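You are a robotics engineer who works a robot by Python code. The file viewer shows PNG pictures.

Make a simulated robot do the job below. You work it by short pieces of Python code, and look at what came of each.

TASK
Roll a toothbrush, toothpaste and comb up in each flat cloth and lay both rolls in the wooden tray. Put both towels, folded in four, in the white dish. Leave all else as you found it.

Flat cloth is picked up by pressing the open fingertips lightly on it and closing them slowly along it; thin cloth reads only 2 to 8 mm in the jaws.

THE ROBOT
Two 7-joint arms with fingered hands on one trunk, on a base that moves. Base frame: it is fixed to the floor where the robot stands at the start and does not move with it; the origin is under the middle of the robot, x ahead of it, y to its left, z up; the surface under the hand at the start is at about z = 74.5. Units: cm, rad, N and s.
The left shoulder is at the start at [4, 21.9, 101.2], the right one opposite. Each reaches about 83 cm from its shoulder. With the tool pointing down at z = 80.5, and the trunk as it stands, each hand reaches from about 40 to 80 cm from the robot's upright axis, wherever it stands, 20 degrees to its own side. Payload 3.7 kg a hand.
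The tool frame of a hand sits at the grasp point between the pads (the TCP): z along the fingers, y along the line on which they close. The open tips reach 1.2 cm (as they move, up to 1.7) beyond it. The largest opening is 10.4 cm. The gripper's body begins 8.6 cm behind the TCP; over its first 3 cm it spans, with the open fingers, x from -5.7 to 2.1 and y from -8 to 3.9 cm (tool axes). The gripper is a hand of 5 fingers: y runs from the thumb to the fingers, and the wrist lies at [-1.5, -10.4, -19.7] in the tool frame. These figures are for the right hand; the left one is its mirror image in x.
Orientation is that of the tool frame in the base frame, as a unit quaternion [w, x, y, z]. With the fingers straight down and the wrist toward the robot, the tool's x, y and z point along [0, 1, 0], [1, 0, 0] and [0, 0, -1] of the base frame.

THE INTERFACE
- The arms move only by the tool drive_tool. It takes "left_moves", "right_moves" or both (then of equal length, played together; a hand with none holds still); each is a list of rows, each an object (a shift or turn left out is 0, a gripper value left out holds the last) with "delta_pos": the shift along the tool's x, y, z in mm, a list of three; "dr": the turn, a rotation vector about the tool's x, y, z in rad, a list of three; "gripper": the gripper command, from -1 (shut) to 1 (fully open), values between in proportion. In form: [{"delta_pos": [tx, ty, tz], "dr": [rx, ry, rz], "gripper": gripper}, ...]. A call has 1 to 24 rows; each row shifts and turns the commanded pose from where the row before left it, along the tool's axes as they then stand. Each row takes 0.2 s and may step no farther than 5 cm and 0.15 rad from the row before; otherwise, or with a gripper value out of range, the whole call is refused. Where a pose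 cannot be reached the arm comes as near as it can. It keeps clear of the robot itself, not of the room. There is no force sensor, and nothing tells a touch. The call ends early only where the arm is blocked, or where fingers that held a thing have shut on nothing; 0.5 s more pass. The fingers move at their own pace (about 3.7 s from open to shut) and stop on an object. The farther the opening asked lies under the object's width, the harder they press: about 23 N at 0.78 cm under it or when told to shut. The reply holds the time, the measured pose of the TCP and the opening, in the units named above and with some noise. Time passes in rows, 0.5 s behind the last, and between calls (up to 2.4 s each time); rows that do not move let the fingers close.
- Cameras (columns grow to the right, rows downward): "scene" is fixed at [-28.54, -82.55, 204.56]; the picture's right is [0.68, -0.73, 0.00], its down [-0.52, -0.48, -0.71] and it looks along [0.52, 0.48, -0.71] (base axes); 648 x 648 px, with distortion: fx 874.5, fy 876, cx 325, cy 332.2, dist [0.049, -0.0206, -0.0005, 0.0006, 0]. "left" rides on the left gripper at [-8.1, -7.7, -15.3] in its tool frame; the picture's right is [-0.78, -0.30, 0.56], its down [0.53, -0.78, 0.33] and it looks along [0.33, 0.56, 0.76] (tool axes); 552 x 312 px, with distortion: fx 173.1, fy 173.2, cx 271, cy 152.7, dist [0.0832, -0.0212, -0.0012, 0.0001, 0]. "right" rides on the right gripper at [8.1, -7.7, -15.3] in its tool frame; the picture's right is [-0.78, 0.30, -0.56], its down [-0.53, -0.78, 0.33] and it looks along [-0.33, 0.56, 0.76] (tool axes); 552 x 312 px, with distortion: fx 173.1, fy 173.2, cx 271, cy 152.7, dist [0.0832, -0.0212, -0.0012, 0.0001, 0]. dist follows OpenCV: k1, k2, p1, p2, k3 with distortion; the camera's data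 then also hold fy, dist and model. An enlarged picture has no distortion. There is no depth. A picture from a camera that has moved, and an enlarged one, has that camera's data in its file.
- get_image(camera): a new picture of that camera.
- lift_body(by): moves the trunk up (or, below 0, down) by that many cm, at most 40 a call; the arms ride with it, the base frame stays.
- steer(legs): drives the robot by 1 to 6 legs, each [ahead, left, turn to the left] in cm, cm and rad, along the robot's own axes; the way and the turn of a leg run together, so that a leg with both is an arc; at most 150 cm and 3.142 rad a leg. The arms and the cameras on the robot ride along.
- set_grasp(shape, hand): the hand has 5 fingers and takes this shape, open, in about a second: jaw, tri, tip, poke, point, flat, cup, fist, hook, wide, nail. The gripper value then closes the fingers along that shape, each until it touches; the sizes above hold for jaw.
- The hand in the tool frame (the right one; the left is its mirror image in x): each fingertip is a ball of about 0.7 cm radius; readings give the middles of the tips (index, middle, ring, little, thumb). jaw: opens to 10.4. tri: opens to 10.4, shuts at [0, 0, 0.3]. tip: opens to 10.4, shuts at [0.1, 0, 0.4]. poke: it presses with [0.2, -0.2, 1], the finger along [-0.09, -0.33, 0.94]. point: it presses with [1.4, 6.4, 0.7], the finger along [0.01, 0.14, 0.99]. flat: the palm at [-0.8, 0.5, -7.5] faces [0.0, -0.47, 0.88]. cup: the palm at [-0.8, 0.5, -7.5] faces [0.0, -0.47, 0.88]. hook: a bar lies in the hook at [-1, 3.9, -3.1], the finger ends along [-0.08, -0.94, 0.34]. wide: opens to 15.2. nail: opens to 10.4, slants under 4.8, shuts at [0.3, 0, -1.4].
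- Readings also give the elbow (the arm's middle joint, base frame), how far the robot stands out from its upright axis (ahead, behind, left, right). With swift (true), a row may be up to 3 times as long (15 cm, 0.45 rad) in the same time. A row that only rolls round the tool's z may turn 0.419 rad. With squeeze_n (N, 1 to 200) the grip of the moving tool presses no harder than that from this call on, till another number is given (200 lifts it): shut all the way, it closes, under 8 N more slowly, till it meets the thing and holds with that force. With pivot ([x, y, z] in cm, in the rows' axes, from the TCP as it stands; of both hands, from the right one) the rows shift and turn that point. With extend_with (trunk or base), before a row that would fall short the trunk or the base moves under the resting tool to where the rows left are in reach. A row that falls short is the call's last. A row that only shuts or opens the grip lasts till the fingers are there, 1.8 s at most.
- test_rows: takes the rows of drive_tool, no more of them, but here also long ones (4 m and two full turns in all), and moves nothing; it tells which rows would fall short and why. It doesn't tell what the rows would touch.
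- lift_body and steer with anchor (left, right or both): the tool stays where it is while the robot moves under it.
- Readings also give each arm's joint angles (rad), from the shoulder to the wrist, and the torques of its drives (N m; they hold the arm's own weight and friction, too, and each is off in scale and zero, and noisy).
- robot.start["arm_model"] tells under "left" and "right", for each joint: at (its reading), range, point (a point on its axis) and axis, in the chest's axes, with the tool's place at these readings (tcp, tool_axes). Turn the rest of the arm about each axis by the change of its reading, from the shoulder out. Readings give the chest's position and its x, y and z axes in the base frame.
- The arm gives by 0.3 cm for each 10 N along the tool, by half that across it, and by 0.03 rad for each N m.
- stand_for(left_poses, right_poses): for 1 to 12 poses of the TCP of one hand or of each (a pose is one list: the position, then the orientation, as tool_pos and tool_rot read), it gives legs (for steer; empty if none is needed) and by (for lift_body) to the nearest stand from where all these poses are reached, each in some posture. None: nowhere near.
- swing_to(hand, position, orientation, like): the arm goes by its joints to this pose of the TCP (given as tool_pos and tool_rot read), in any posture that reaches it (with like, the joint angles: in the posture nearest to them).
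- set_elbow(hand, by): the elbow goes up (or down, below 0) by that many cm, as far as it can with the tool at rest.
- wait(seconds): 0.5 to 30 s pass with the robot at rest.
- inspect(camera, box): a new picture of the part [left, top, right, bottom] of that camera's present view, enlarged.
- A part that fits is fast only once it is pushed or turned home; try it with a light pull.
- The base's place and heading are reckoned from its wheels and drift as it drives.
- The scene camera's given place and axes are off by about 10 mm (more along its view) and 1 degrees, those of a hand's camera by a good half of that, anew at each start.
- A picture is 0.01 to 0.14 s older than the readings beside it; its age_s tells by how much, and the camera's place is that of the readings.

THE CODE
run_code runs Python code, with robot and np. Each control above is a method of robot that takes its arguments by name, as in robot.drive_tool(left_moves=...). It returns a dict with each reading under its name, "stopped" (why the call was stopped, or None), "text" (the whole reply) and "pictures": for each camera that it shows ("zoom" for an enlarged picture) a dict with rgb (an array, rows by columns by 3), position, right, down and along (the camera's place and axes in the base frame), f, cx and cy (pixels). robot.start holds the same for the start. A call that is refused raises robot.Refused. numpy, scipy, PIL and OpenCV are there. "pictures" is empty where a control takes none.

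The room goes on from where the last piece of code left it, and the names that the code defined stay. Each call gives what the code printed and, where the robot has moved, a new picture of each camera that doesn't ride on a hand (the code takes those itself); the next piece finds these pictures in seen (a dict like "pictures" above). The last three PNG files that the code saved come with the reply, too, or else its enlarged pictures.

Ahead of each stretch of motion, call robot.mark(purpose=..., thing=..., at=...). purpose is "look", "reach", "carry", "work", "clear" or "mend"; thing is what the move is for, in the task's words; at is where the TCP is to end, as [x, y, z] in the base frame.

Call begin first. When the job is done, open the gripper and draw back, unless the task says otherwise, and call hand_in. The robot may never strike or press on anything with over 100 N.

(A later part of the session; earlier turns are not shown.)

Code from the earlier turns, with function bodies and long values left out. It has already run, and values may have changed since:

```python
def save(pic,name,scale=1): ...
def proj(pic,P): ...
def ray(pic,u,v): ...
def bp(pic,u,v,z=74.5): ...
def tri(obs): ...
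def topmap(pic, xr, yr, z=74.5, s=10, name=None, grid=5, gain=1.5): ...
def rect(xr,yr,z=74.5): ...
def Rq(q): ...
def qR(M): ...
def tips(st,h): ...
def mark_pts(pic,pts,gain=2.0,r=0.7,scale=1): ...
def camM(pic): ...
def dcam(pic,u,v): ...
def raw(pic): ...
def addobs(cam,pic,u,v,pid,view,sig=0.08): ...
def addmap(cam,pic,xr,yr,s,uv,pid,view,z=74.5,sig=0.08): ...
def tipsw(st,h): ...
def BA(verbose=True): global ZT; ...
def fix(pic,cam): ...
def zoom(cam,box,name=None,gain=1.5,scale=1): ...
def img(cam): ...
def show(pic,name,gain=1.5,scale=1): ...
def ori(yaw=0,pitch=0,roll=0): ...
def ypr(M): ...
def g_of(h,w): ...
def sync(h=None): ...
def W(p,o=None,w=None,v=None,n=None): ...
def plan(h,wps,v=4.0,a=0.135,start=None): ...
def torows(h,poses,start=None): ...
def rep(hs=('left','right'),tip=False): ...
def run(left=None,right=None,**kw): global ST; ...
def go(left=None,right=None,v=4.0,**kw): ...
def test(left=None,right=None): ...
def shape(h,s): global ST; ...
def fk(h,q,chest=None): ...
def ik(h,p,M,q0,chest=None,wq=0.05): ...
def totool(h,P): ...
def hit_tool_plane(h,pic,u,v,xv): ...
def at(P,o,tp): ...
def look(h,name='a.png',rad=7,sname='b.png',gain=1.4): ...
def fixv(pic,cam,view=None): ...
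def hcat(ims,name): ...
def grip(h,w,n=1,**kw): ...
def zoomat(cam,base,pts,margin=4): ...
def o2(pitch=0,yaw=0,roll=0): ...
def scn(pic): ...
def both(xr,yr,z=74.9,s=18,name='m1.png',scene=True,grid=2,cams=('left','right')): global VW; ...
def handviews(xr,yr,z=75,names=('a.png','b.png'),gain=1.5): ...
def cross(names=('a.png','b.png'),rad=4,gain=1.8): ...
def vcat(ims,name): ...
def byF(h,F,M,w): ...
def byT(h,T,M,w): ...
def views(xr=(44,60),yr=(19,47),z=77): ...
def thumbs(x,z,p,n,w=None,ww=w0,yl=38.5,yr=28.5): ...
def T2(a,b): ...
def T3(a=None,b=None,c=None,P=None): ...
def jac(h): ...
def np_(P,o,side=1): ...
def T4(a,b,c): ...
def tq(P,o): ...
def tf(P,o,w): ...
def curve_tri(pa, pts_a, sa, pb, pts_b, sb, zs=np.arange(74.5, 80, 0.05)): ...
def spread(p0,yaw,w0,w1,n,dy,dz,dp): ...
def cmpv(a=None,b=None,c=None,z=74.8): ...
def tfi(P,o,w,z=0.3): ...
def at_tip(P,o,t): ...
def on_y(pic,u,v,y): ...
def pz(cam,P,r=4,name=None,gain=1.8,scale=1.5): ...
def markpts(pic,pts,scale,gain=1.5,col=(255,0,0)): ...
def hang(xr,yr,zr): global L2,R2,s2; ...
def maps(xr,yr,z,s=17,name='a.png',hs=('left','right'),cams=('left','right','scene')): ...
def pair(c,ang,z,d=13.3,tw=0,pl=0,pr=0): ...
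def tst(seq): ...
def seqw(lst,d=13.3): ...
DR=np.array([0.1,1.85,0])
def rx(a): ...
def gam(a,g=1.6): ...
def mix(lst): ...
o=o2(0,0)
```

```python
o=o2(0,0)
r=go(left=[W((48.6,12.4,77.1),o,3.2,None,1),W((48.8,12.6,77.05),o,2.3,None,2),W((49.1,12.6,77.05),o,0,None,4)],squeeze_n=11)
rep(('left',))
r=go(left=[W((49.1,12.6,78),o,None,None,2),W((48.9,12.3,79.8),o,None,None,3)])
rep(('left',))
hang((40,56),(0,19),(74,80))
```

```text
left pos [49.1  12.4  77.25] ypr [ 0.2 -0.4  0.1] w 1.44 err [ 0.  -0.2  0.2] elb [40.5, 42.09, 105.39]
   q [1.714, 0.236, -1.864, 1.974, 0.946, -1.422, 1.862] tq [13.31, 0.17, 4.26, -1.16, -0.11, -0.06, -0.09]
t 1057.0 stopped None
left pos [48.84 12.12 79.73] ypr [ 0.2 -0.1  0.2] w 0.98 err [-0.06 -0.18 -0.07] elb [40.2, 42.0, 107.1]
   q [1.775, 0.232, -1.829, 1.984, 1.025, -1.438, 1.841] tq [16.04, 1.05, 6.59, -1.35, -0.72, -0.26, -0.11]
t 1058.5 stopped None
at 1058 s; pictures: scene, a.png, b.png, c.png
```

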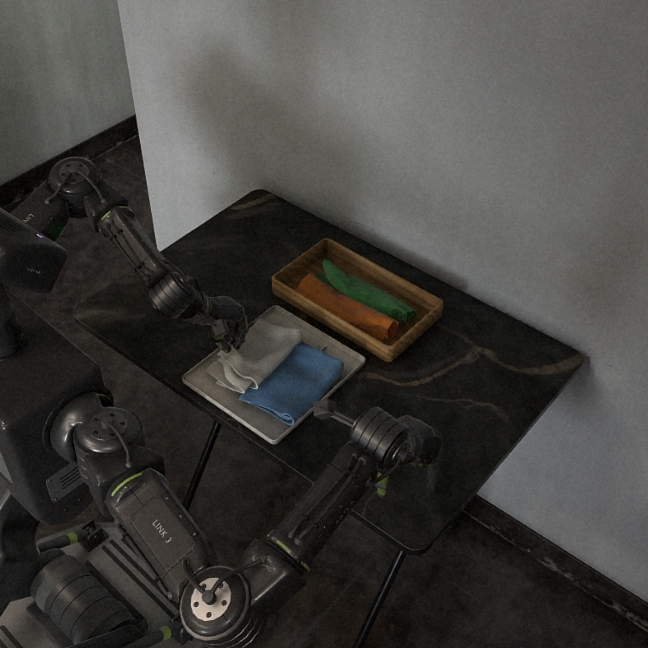

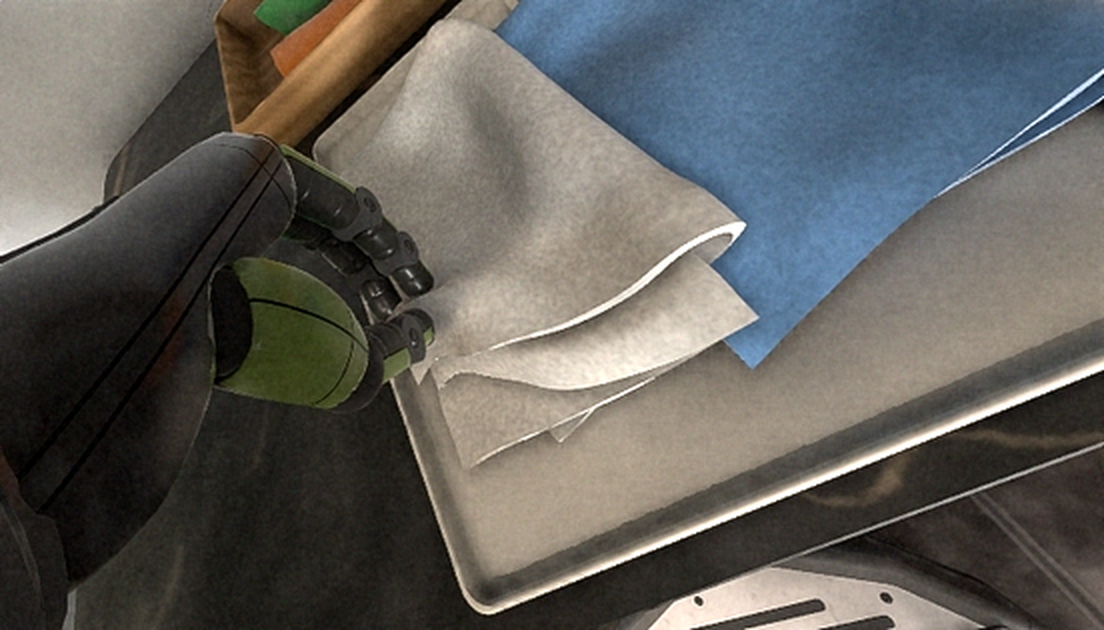

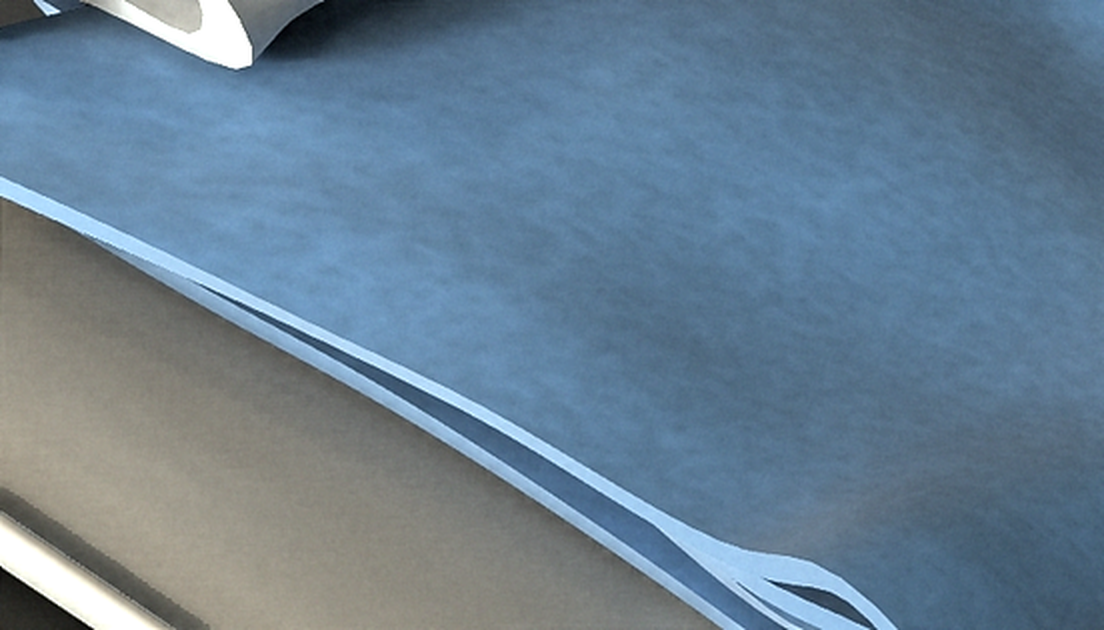

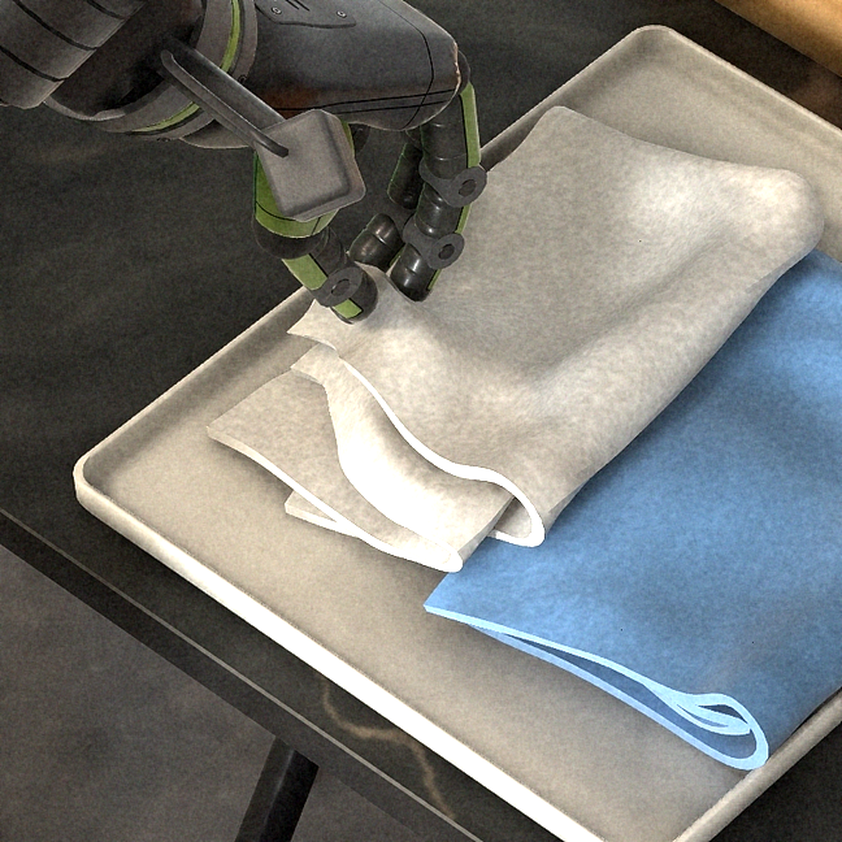

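```python
o=o2(0,0)
r=go(left=[W((48.6,10.4,79.3),o,None,None,4),W((48.5,10.4,77.8),o,None,None,3),W((48.2,10.4,77.7),o,3.4,None,6)])
rep(('left',))
robot.mark(purpose='clear',thing='grey towel',at=[47,12,85])
r=go(left=[W((48.2,10.4,80),o,3.4,None,2),W((47.5,12,85),o,4.5,None,3)])
hang((40,56),(0,19),(74,80))
```

```text
left pos [48.18 10.23 77.7 ] ypr [ 0.2 -0.2  0.2] w 2.45 err [-0.02 -0.17  0.  ] elb [40.68, 39.89, 105.6]
   q [1.724, 0.164, -1.845, 1.95, 0.981, -1.454, 1.887] tq [15.09, 0.37, 5.91, -1.23, -0.42, -0.13, -0.07]
t 1062.2 stopped None
at 1064 s; pictures: scene, a.png, b.png, c.png
```

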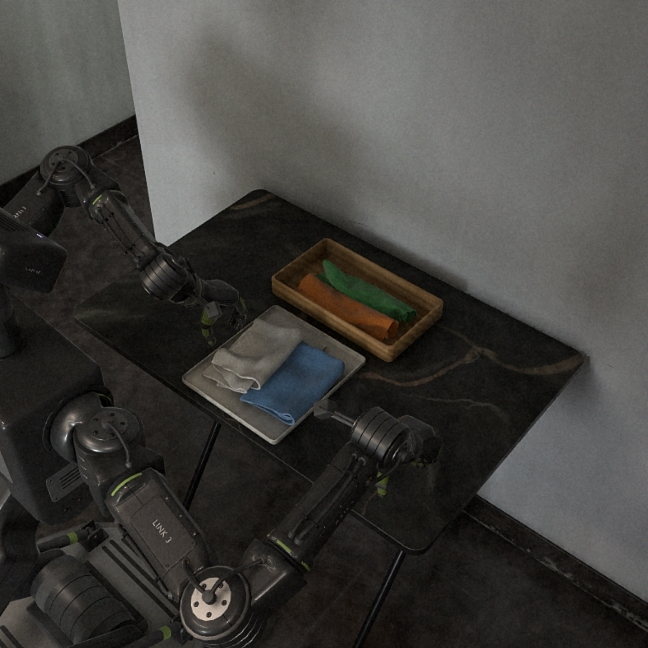

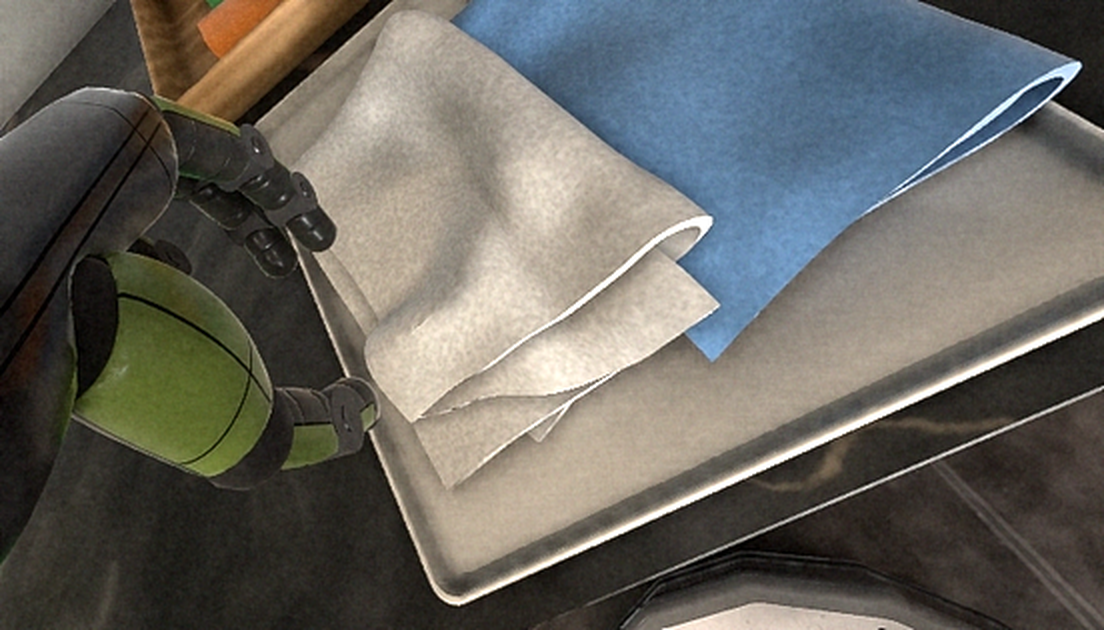

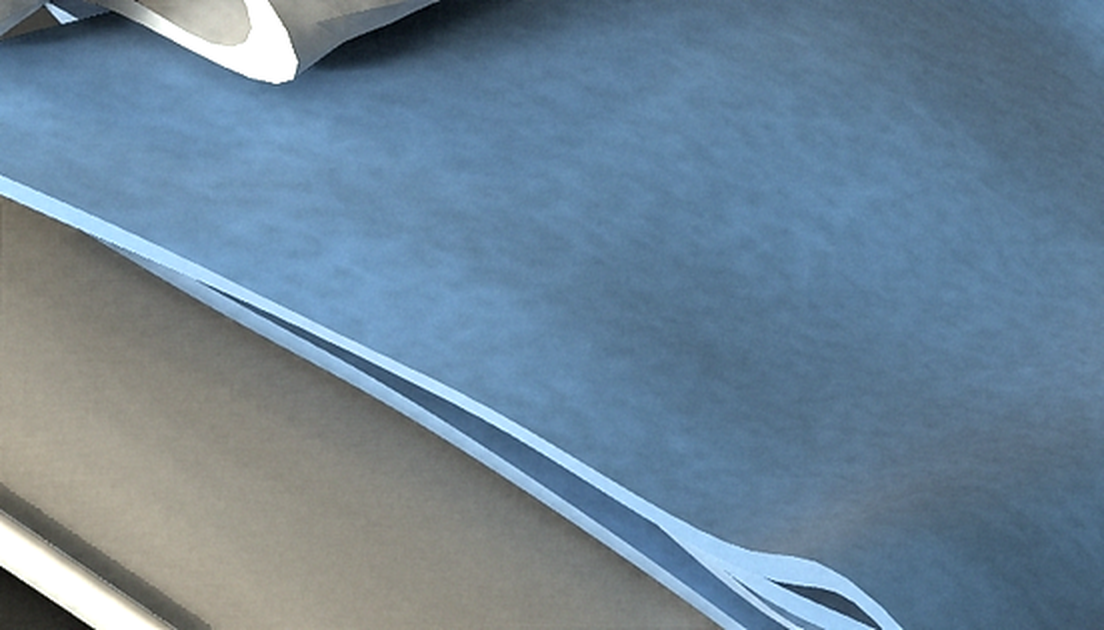

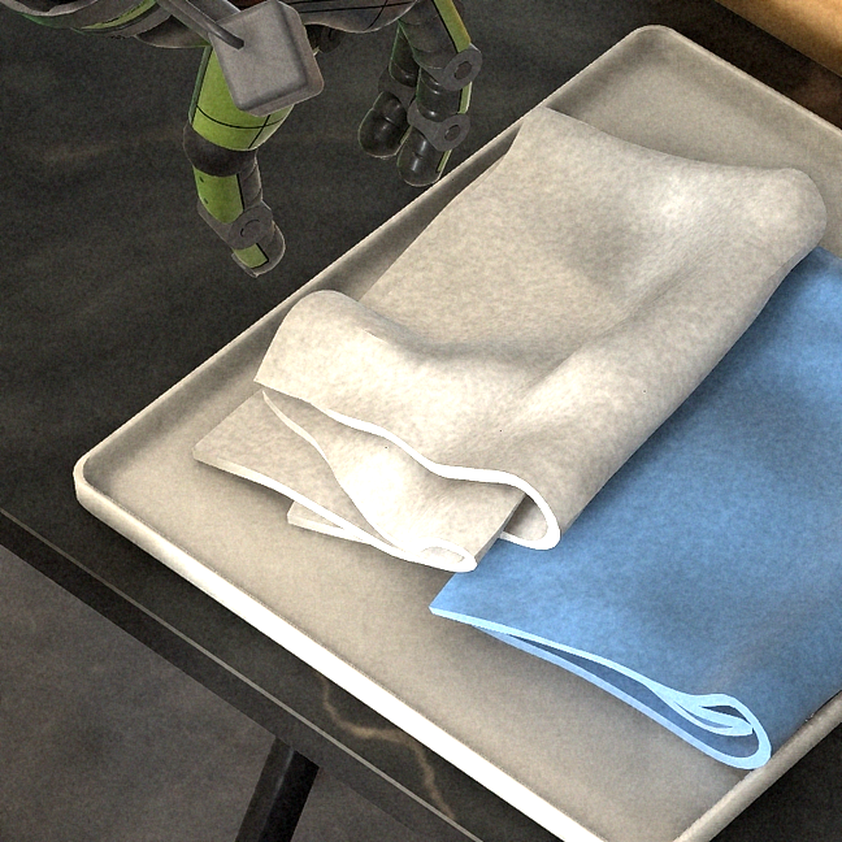

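```python
DR[1]=0.95
hang((40,56),(0,19),(74,80))
for nm,a,c in (('top near',(413,422),(254,381)),('2nd',(420,417),(264,398)),('3rd',(450,488),(194,452)),('bottom',(540,441),(287,517)),('ridge',(366,345),(315,293)),('inner fold',(719,305),(473,562)),('dish near-left',(455,604),(76,470))):
    print(nm,T3(a,None,c))
maps((38,66),(0,19),76.2,28,'a.png',('left',),('left','scene'))
```

```text
top near (array([44.44, 13.06, 78.46]), array([0.37, 0.37]))
2nd (array([44.74, 13.08, 77.45]), array([0.34, 0.34]))
3rd (array([42.04, 13.42, 76.71]), array([0.38, 0.38]))
bottom (array([42.21,  9.27, 76.82]), array([0.35, 0.35]))
ridge (array([46.84, 12.41, 81.31]), array([0.46, 0.46]))
inner fold (array([43.23,  1.88, 79.74]), array([0.26, 0.26]))
dish near-left (array([38.55, 14.81, 77.41]), array([0.48, 0.48]))
at 1064 s; pictures: b.png, c.png, a.png
```

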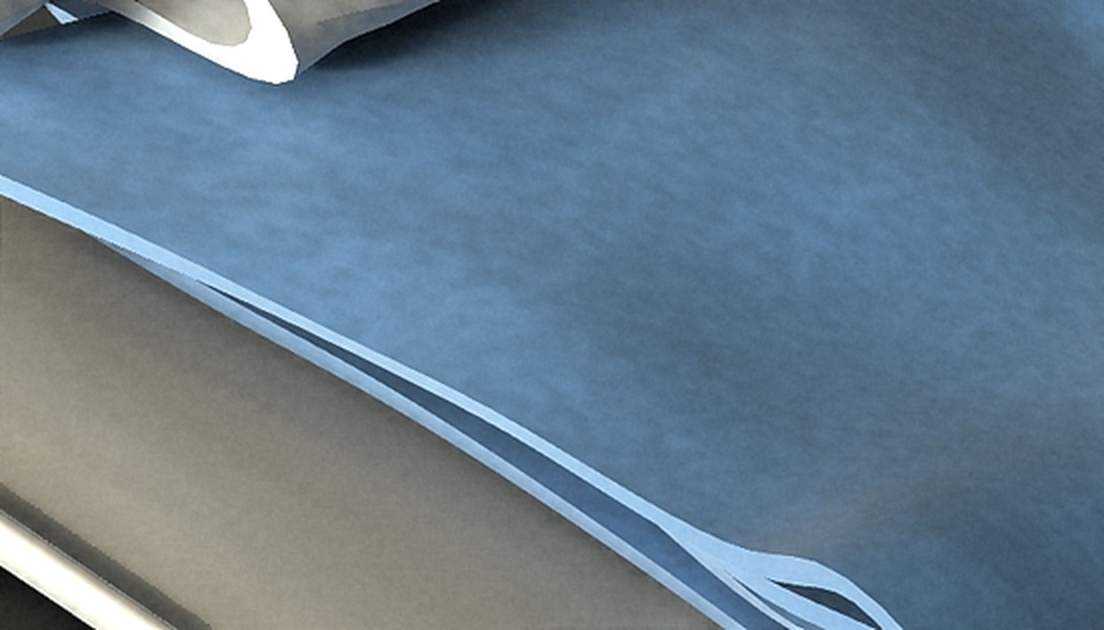

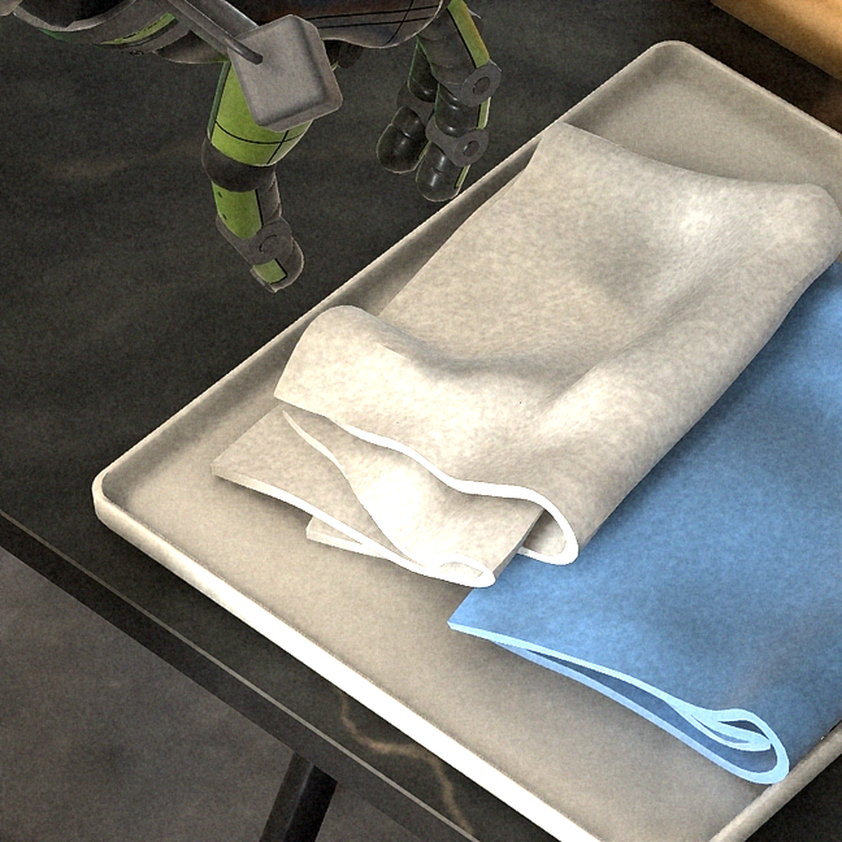

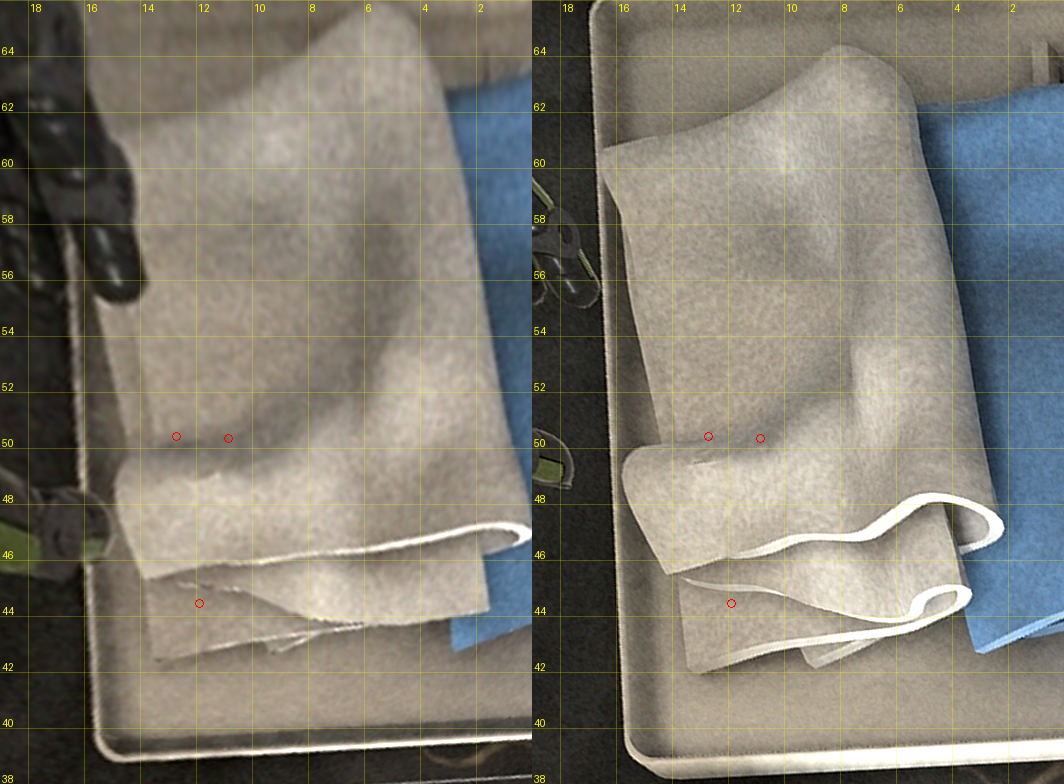

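```python
robot.mark(purpose='mend',thing='grey towel, wrinkle at the corner',at=[46.5,11.6,80])
o=o2(0,0)
r=go(left=[W((47.8,11.9,80),o,4.2,None,3),W((47.8,11.9,77.8),o,4.0,None,3),W((47.8,11.9,77.7),o,0,None,7)],squeeze_n=11)
rep(('left',))
hang((40,56),(0,19),(74,80))
```

```text
left pos [47.79 11.72 77.71] ypr [ 0.2 -0.2  0.1] w 0.23 err [-0.01 -0.18  0.01] elb [40.51, 41.3, 105.81]
   q [1.731, 0.211, -1.854, 2.002, 0.972, -1.45, 1.895] tq [14.14, 0.77, 5.17, -1.35, -0.41, -0.34, -0.09]
t 1069.0 stopped None
at 1069 s; pictures: scene, a.png, b.png, c.png
```

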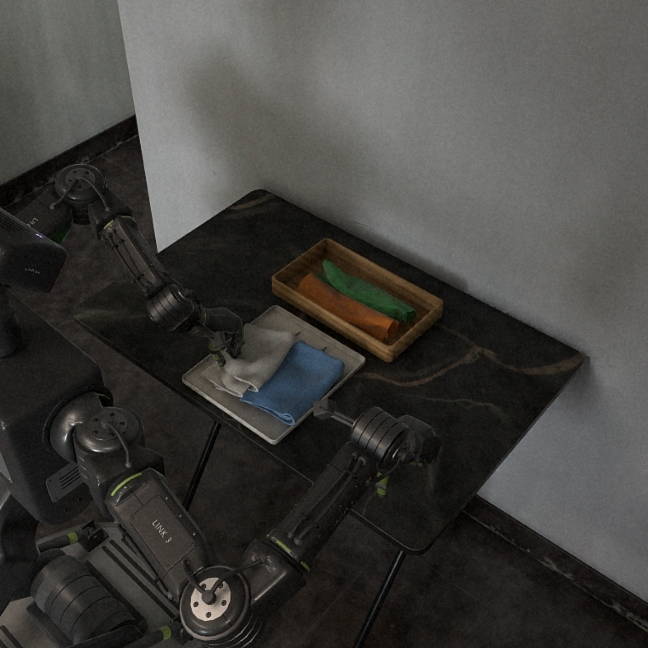

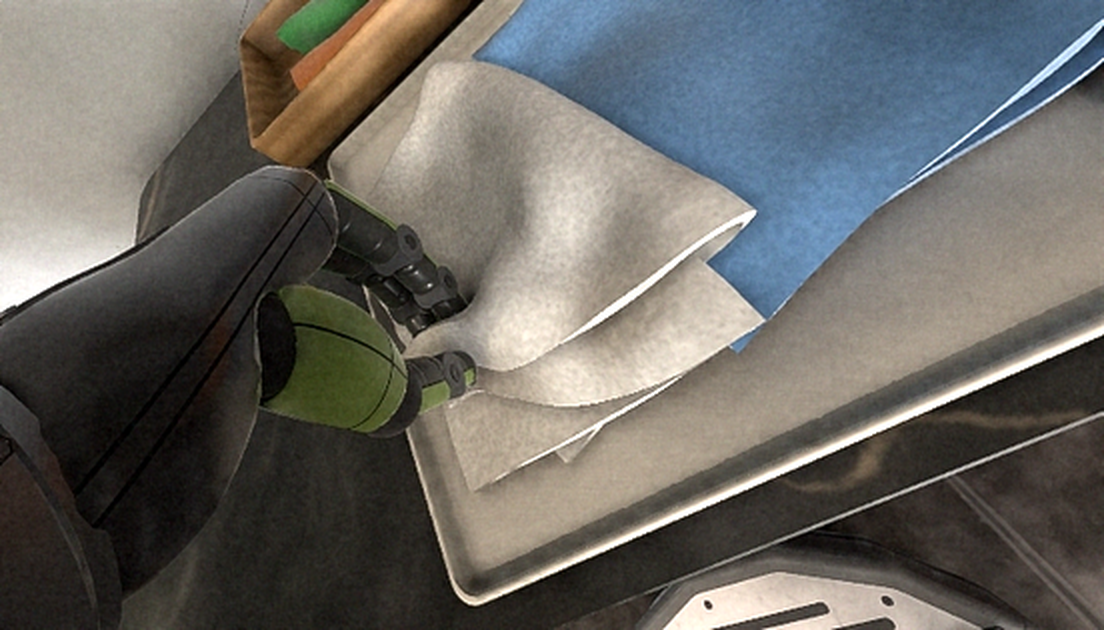

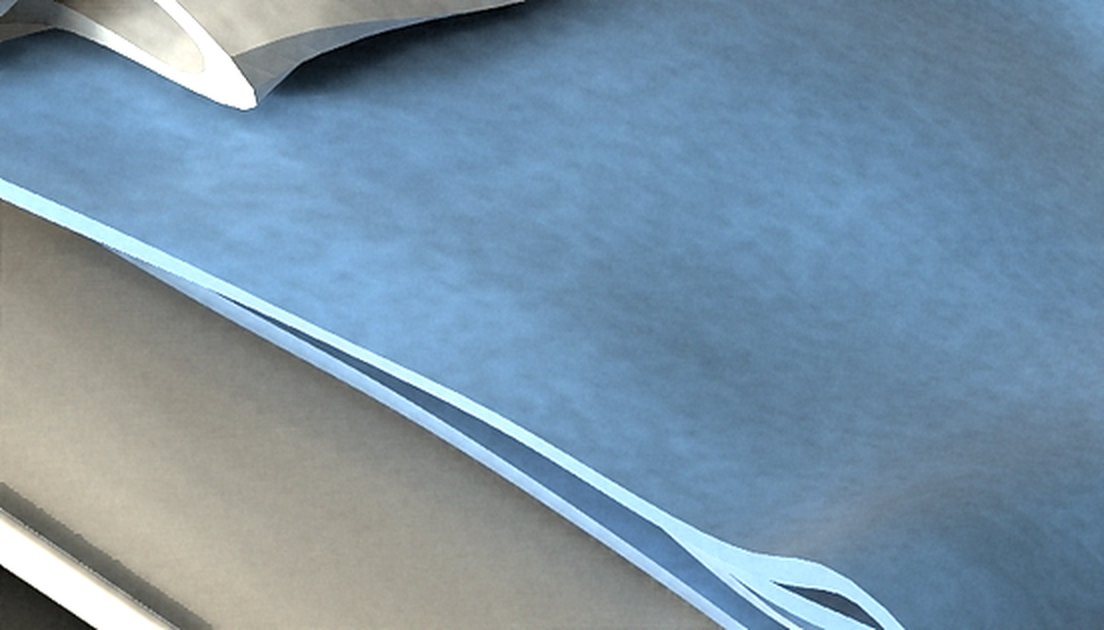

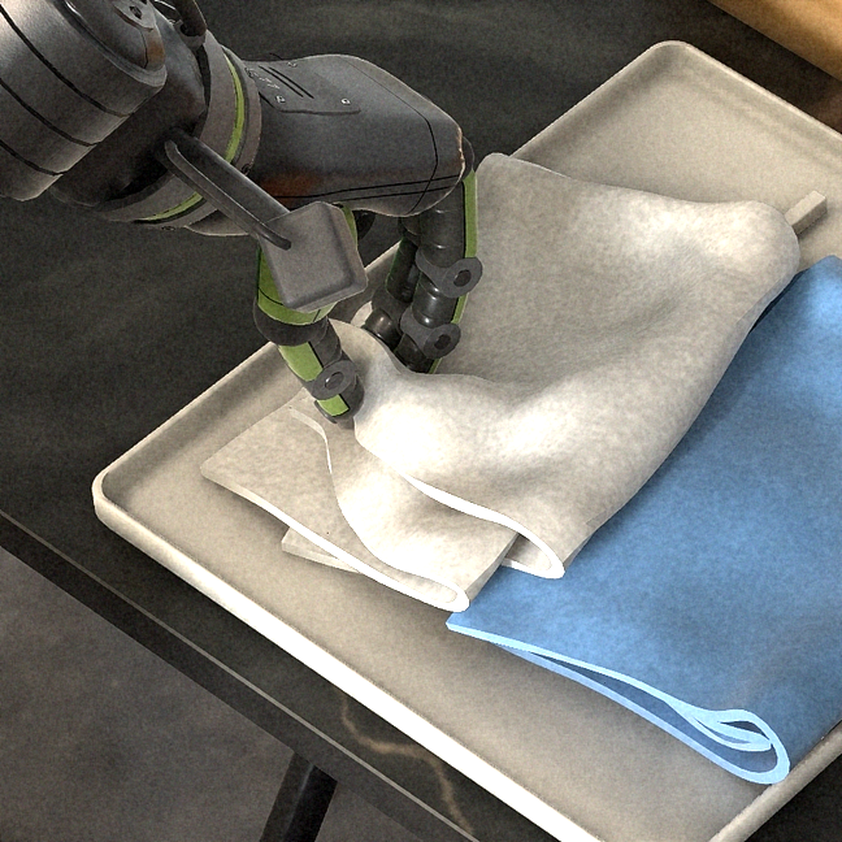

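```python
o=o2(0,0)
r=go(left=[W((47.9,11.9,78.7),o,None,None,2),W((48.2,11.7,81.2),o,None,None,3)])
rep(('left',))
hang((40,56),(0,19),(74,82))
```

```text
left pos [48.15 11.52 81.17] ypr [ 0.2 -0.1  0.2] w 0.21 err [-0.05 -0.18 -0.03] elb [40.2, 41.59, 107.49]
   q [1.784, 0.222, -1.785, 1.991, 1.054, -1.48, 1.84] tq [16.04, 0.46, 6.44, -1.47, -0.67, -0.29, 0.02]
t 1070.5 stopped None
at 1070 s; pictures: scene, a.png, b.png, c.png
```

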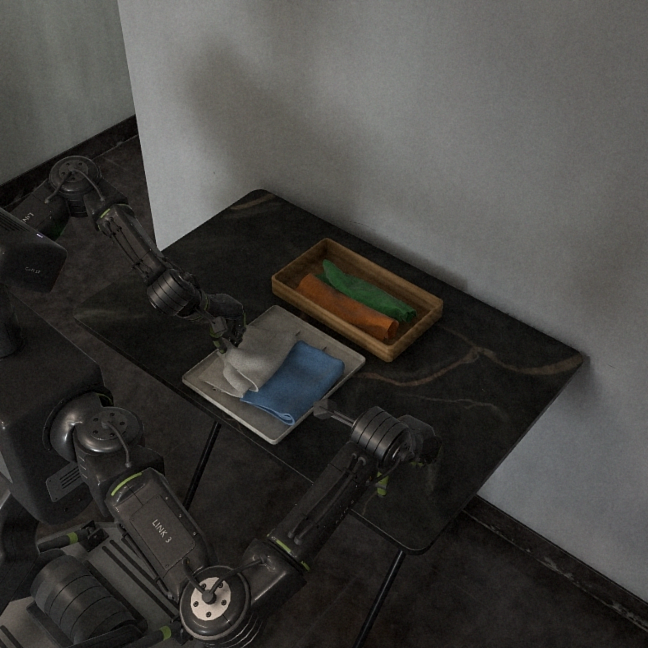

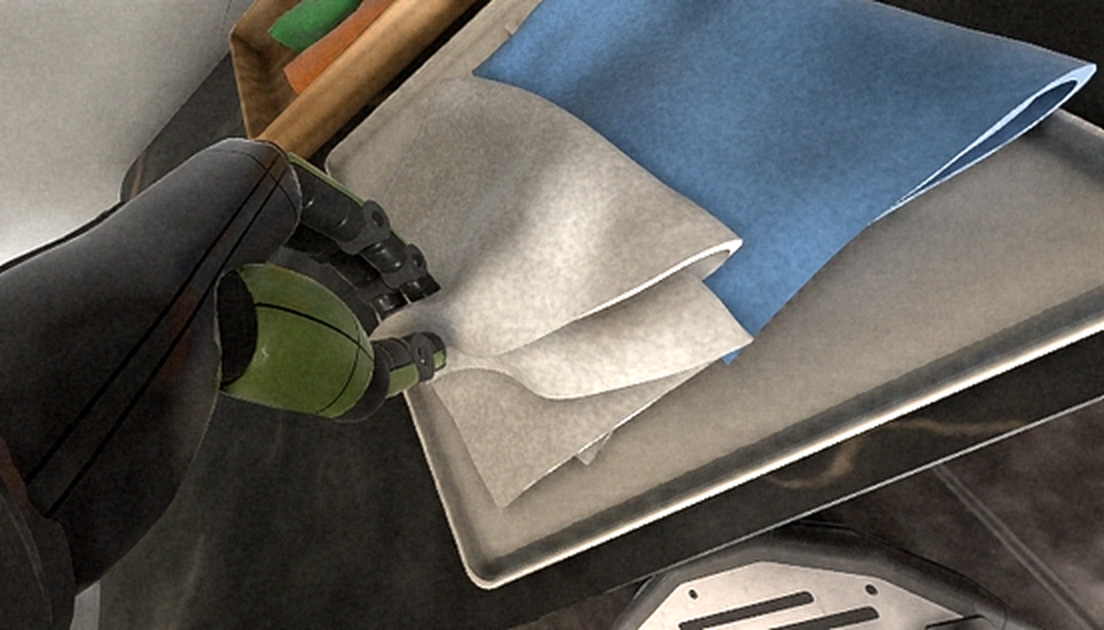

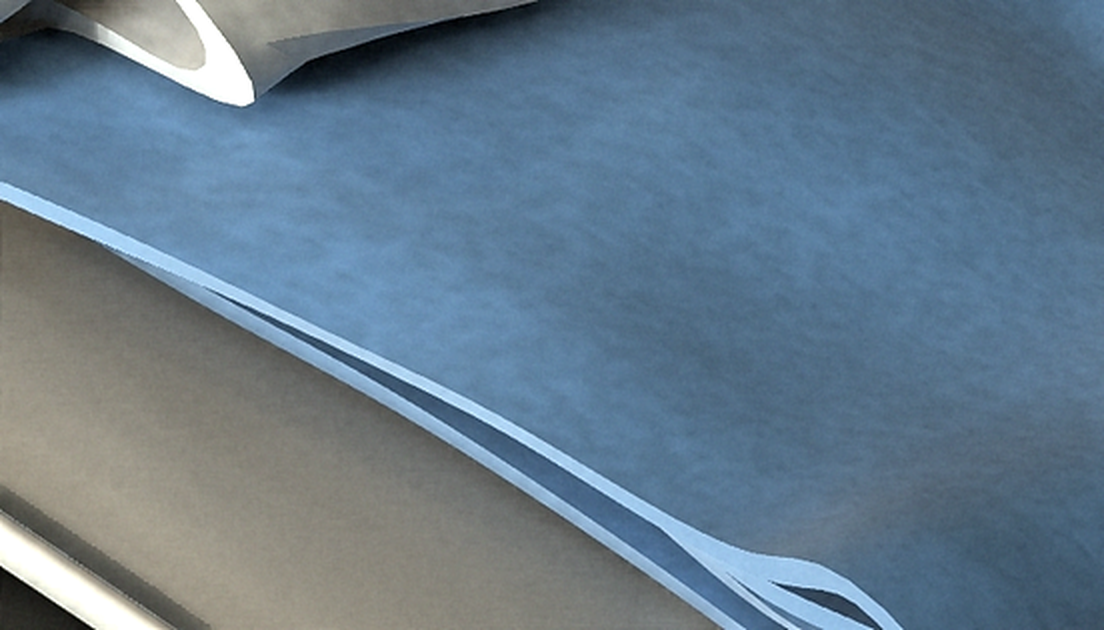

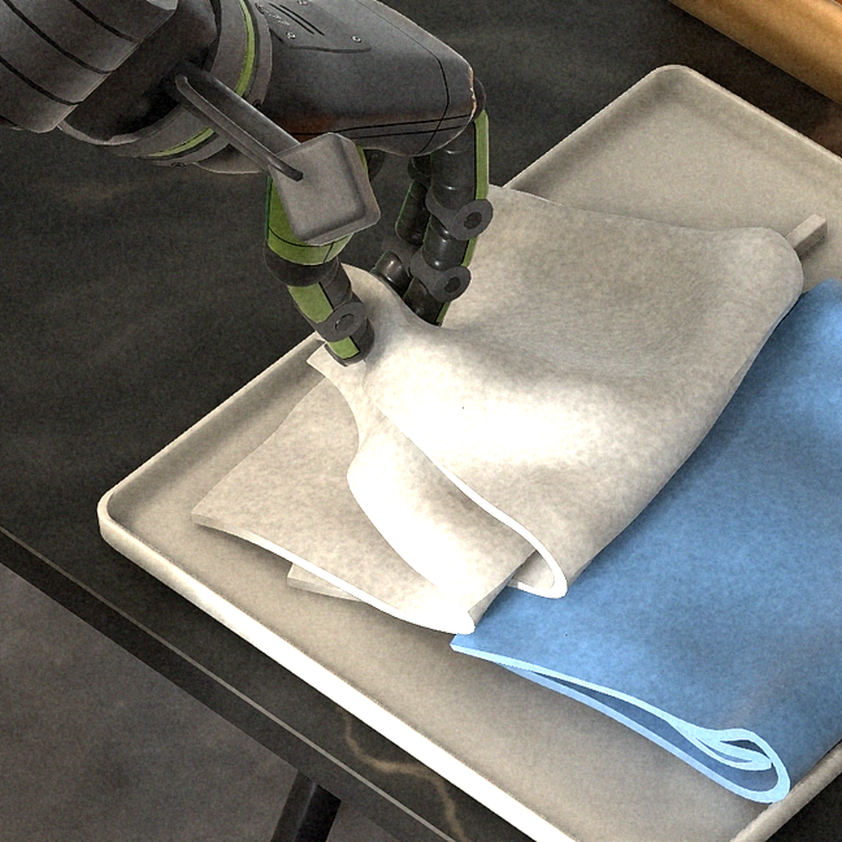

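```python
o=o2(0,0)
r=go(left=[W((48.6,11.5,82),o,None,None,1),W((48.4,11.5,82),o,7,None,2),W((46,11.5,82.3),o,7,None,6),W((45.5,11.5,85.5),o,7,None,3)])
rep(('left',))
hang((38,60),(0,19),(74,82))
```

```text
left pos [45.43 11.34 85.46] ypr [ 0.2 -0.2  0.2] w 7.03 err [-0.07 -0.16 -0.04] elb [39.5, 41.5, 110.21]
   q [1.864, 0.218, -1.698, 2.063, 1.168, -1.56, 1.866] tq [14.49, 1.27, 5.99, -2.29, -0.79, -0.28, -0.07]
t 1073.8 stopped None
at 1074 s; pictures: scene, a.png, b.png, c.png
```

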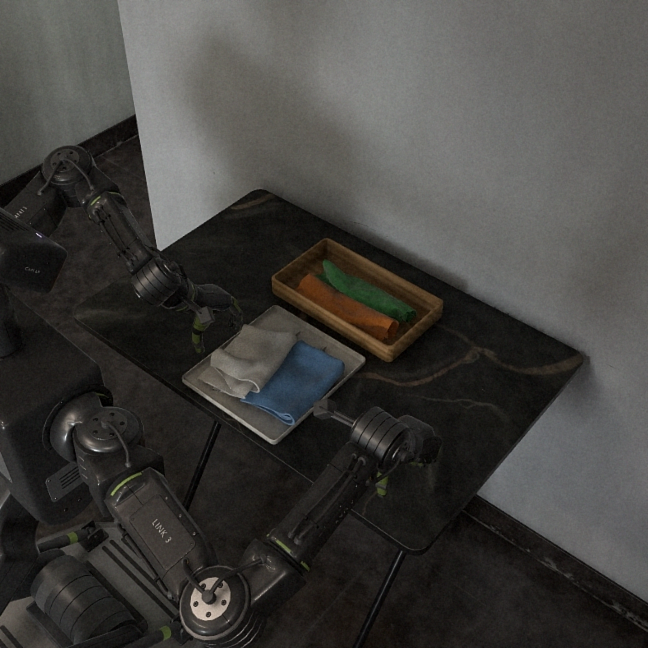

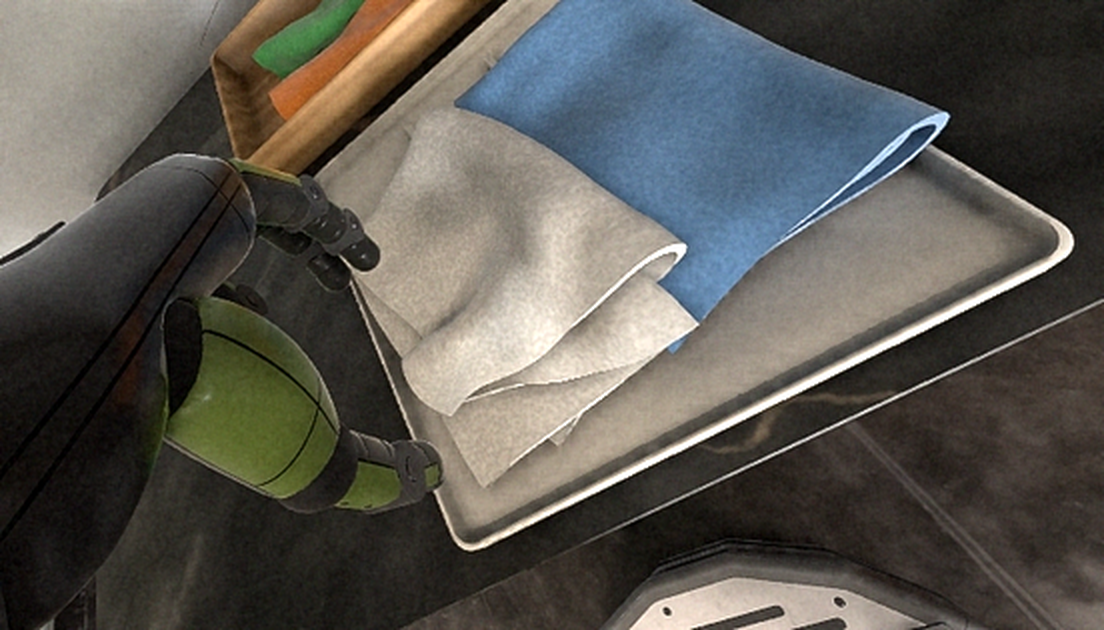

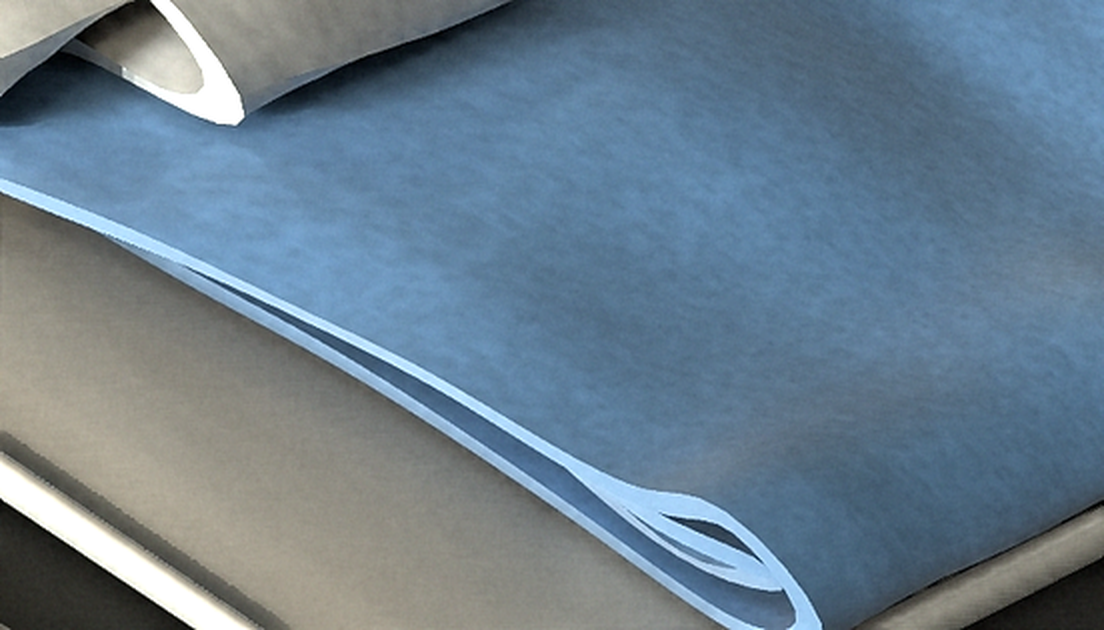

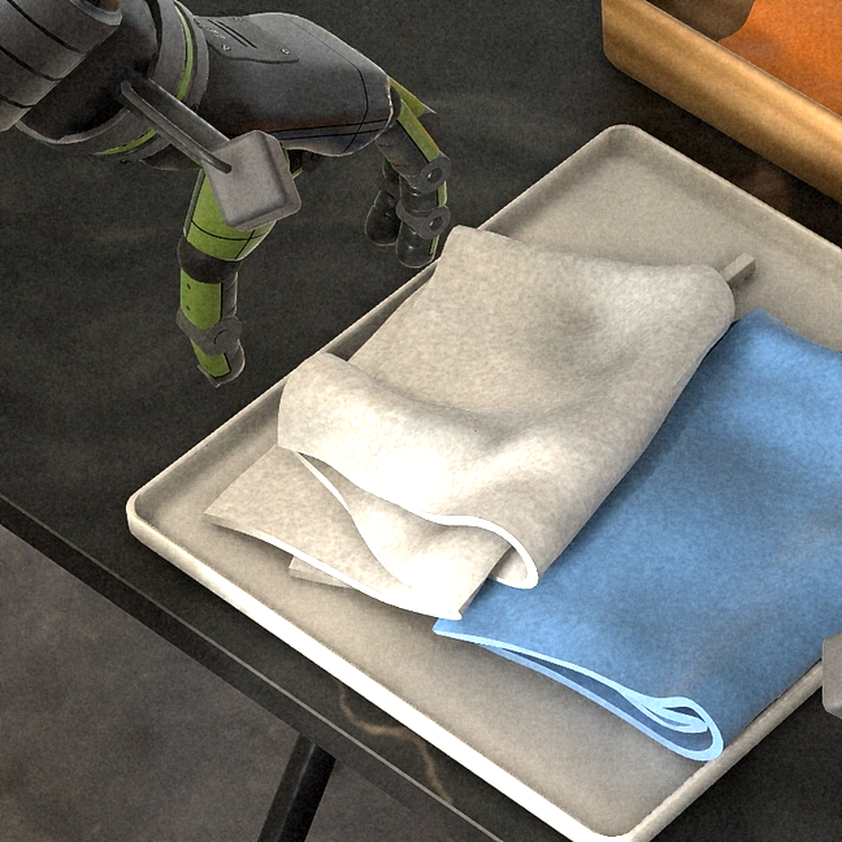

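```python
for nm,a,c in (('top near',(452,415),(279,443)),('2nd',(463,402),(293,452)),('3rd',(486,487),(206,514)),('bottom',(559,445),(290,571)),('apex',(402,362),(322,353)),('knee',(410,390),(283,385)),('inner fold',(698,324),(460,612)),('outer fold',(686,245),(536,575)),('dish near-left',(470,550),(128,507))):
    print(nm,T3(a,None,c))
maps((38,66),(0,19),76.2,28,'a.png',('left',),('left','scene'))
print(seqw([((53.8,14),0,78,-45,3)],d=12.6)[0])
```

```text
top near (array([44.19, 12.63, 77.56]), array([0.02, 0.02]))
2nd (array([44.44, 11.97, 77.4 ]), array([0.15, 0.15]))
3rd (array([40.82, 13.04, 76.04]), array([0.04, 0.04]))
bottom (array([41.22,  8.97, 75.74]), array([0.01, 0.01]))
apex (array([46.88, 12.99, 80.05]), array([0., 0.]))
knee (array([45.96, 14.06, 78.31]), array([0.17, 0.17]))
inner fold (array([42.68,  1.35, 78.27]), array([0.02, 0.02]))
outer fold (array([45.26,  0.02, 79.21]), array([0.07, 0.07]))
dish near-left (array([38.61, 14.63, 76.97]), array([0.09, 0.09]))
[{'p': array([60.1, 14. , 78. ]), 'o': array([[ 1.   ,  0.   ,  0.   ],
       [ 0.   , -0.707, -0.707],
       [-0.   ,  0.707, -0.707]]), 'w': None, 'v': None, 'n': 3}]
at 1074 s; pictures: a.png
```

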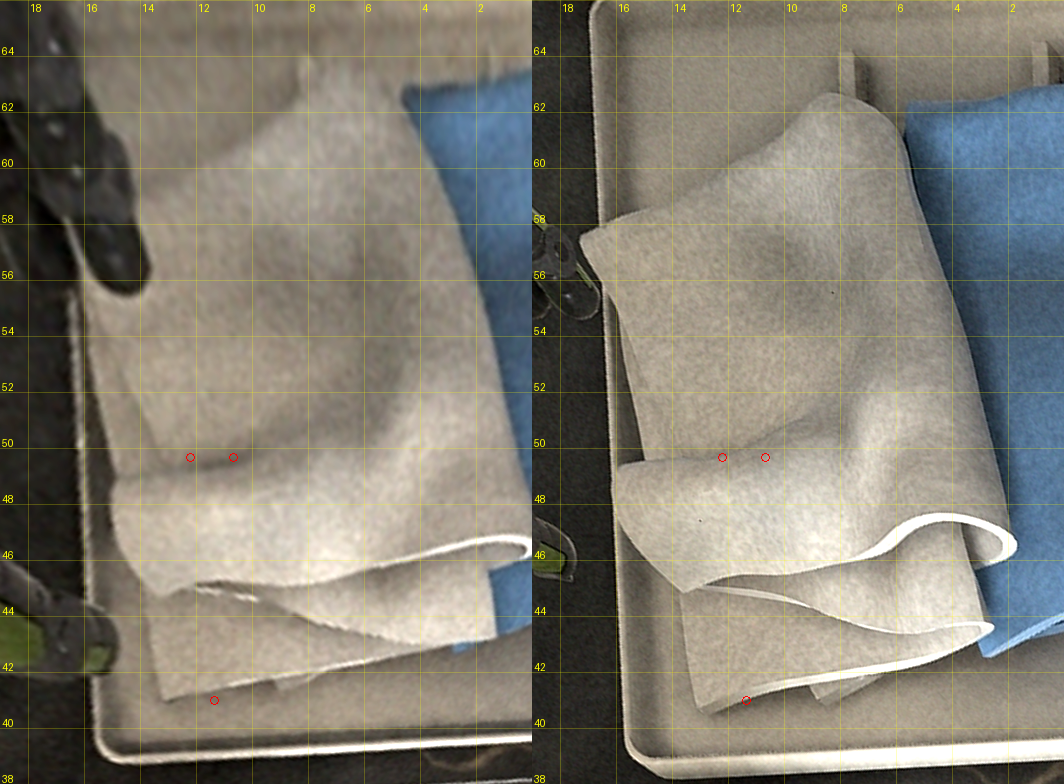

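```python
def oL(t,yaw=-90): return rx(t)@o2(0,yaw)
def oR(t,yaw=90): return rx(t)@o2(0,yaw)
print(oL(-45).round(3)); print(oR(20).round(3))
TH=lambda w: np.array([-0.05,-(w/2+0.75),0.25])
def thumb_at(P,o,w): return np.array(P,float)-o@TH(w)
oT=oL(-45)
Lw=[W((47,18,87),oL(-10,-45),5,None,6),W(thumb_at((49.5,21,82),oT,5),oT,5,None,7)]
Rw=[W((50,-12,90),oR(10,55),1.2,None,6),W((55,8,83),oR(20),1.2,None,7)]
test(Lw,Rw)
Lw2=Lw+[W(thumb_at((49.5,16,77.5),oT,5),oT,5,None,3),W(thumb_at((49.5,11,77.2),oT,5),oT,5,None,3),W(thumb_at((42,11,78),oT,5),oT,5,None,5)]
Rw2=Rw+[W((55,11.8,77.2),oR(20),1.2,None,3),W((58,11,77.2),oR(20),1.2,None,3),W((58,11,77.2),oR(20),1.2,None,5)]
test(Lw2,Rw2)
```

```text
[[ 1.     0.     0.   ]
 [ 0.    -0.707 -0.707]
 [-0.     0.707 -0.707]]
[[-1.     0.     0.   ]
 [ 0.     0.94   0.342]
 [ 0.     0.342 -0.94 ]]
every row is in reach
left fingertips at the last pose, as now bent (base frame): [[48.7, 15.5, 87.1], [50.4, 15.5, 87.1], [52.0, 23.2, 87.9], [53.1, 23.7, 88.2], [49.5, 21.6, 81.1]]
right fingertips at the last pose, as now bent (base frame): [[54.1, 12.4, 84.3], [55.8, 12.4, 84.3], [57.5, 5.3, 88.1], [58.6, 5.0, 88.6], [55.0, 3.5, 81.1]]
every row is in reach
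left fingertips at the last pose, as now bent (base frame): [[41.2, 5.5, 83.1], [42.9, 5.5, 83.1], [44.5, 13.2, 83.9], [45.6, 13.7, 84.2], [42.0, 11.6, 77.1]]
right fingertips at the last pose, as now bent (base frame): [[57.1, 15.4, 78.5], [58.8, 15.4, 78.5], [60.5, 8.3, 82.3], [61.6, 8.0, 82.8], [58.0, 6.5, 75.3]]
at 1074 s; pictures: scene
```

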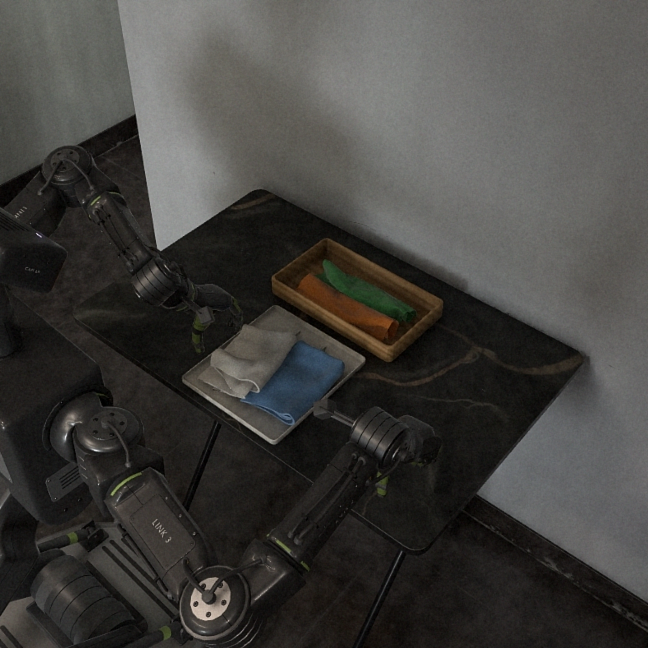

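```python
robot.mark(purpose='mend',thing='grey towel, wrinkle at the corner',at=[54.5,12.8,77.3])
oT=oL(-52); wT=4
Lw=[W((47,18,87),oL(-10,-45),wT,None,6),W(thumb_at((48.5,21,82),oT,wT),oT,wT,None,7),W(thumb_at((48.5,19,79.5),oT,wT),oT,wT,None,3)]
Rw=[W((50,-12,90),oR(10,55),1.2,None,6),W((55,9,84),oR(15),1.2,None,7),W((55,12.8,79.5),oR(15),1.2,None,3)]
test(Lw,Rw)
r=go(left=Lw,right=Rw)
rep()
hang((38,60),(0,19),(74,82))
```

```text
every row is in reach
left fingertips at the last pose, as now bent (base frame): [[47.7, 14.4, 84.8], [49.4, 14.4, 84.8], [51.0, 22.2, 84.7], [52.1, 22.7, 85.0], [48.5, 19.8, 78.1]]
right fingertips at the last pose, as now bent (base frame): [[54.1, 17.3, 80.4], [55.8, 17.3, 80.4], [57.5, 10.5, 84.8], [58.6, 10.3, 85.3], [55.0, 8.1, 78.0]]
left pos [48.53 17.3  81.8 ] ypr [-89.9 -51.8  -0.2] w 4.04 err [-0.02 -0.2  -0.02] elb [26.7, 57.19, 84.6]
   q [0.754, 0.759, -0.923, 1.695, 2.494, -0.859, -1.449] tq [13.83, 2.94, 6.07, 2.31, 0.91, 0.08, -0.06]
right pos [55.02 12.7  79.58] ypr [ 90.  -14.9   0.1] w 1.23 err [ 0.02 -0.1   0.08] elb [35.98, -23.61, 94.41]
   q [1.292, 0.6, -1.318, 1.504, 1.993, -0.983, -0.885] tq [21.12, 0.57, 6.9, 1.61, 0.76, 0.67, 0.14]
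t 1078.3 stopped None
at 1078 s; pictures: scene, a.png, b.png, c.png
```

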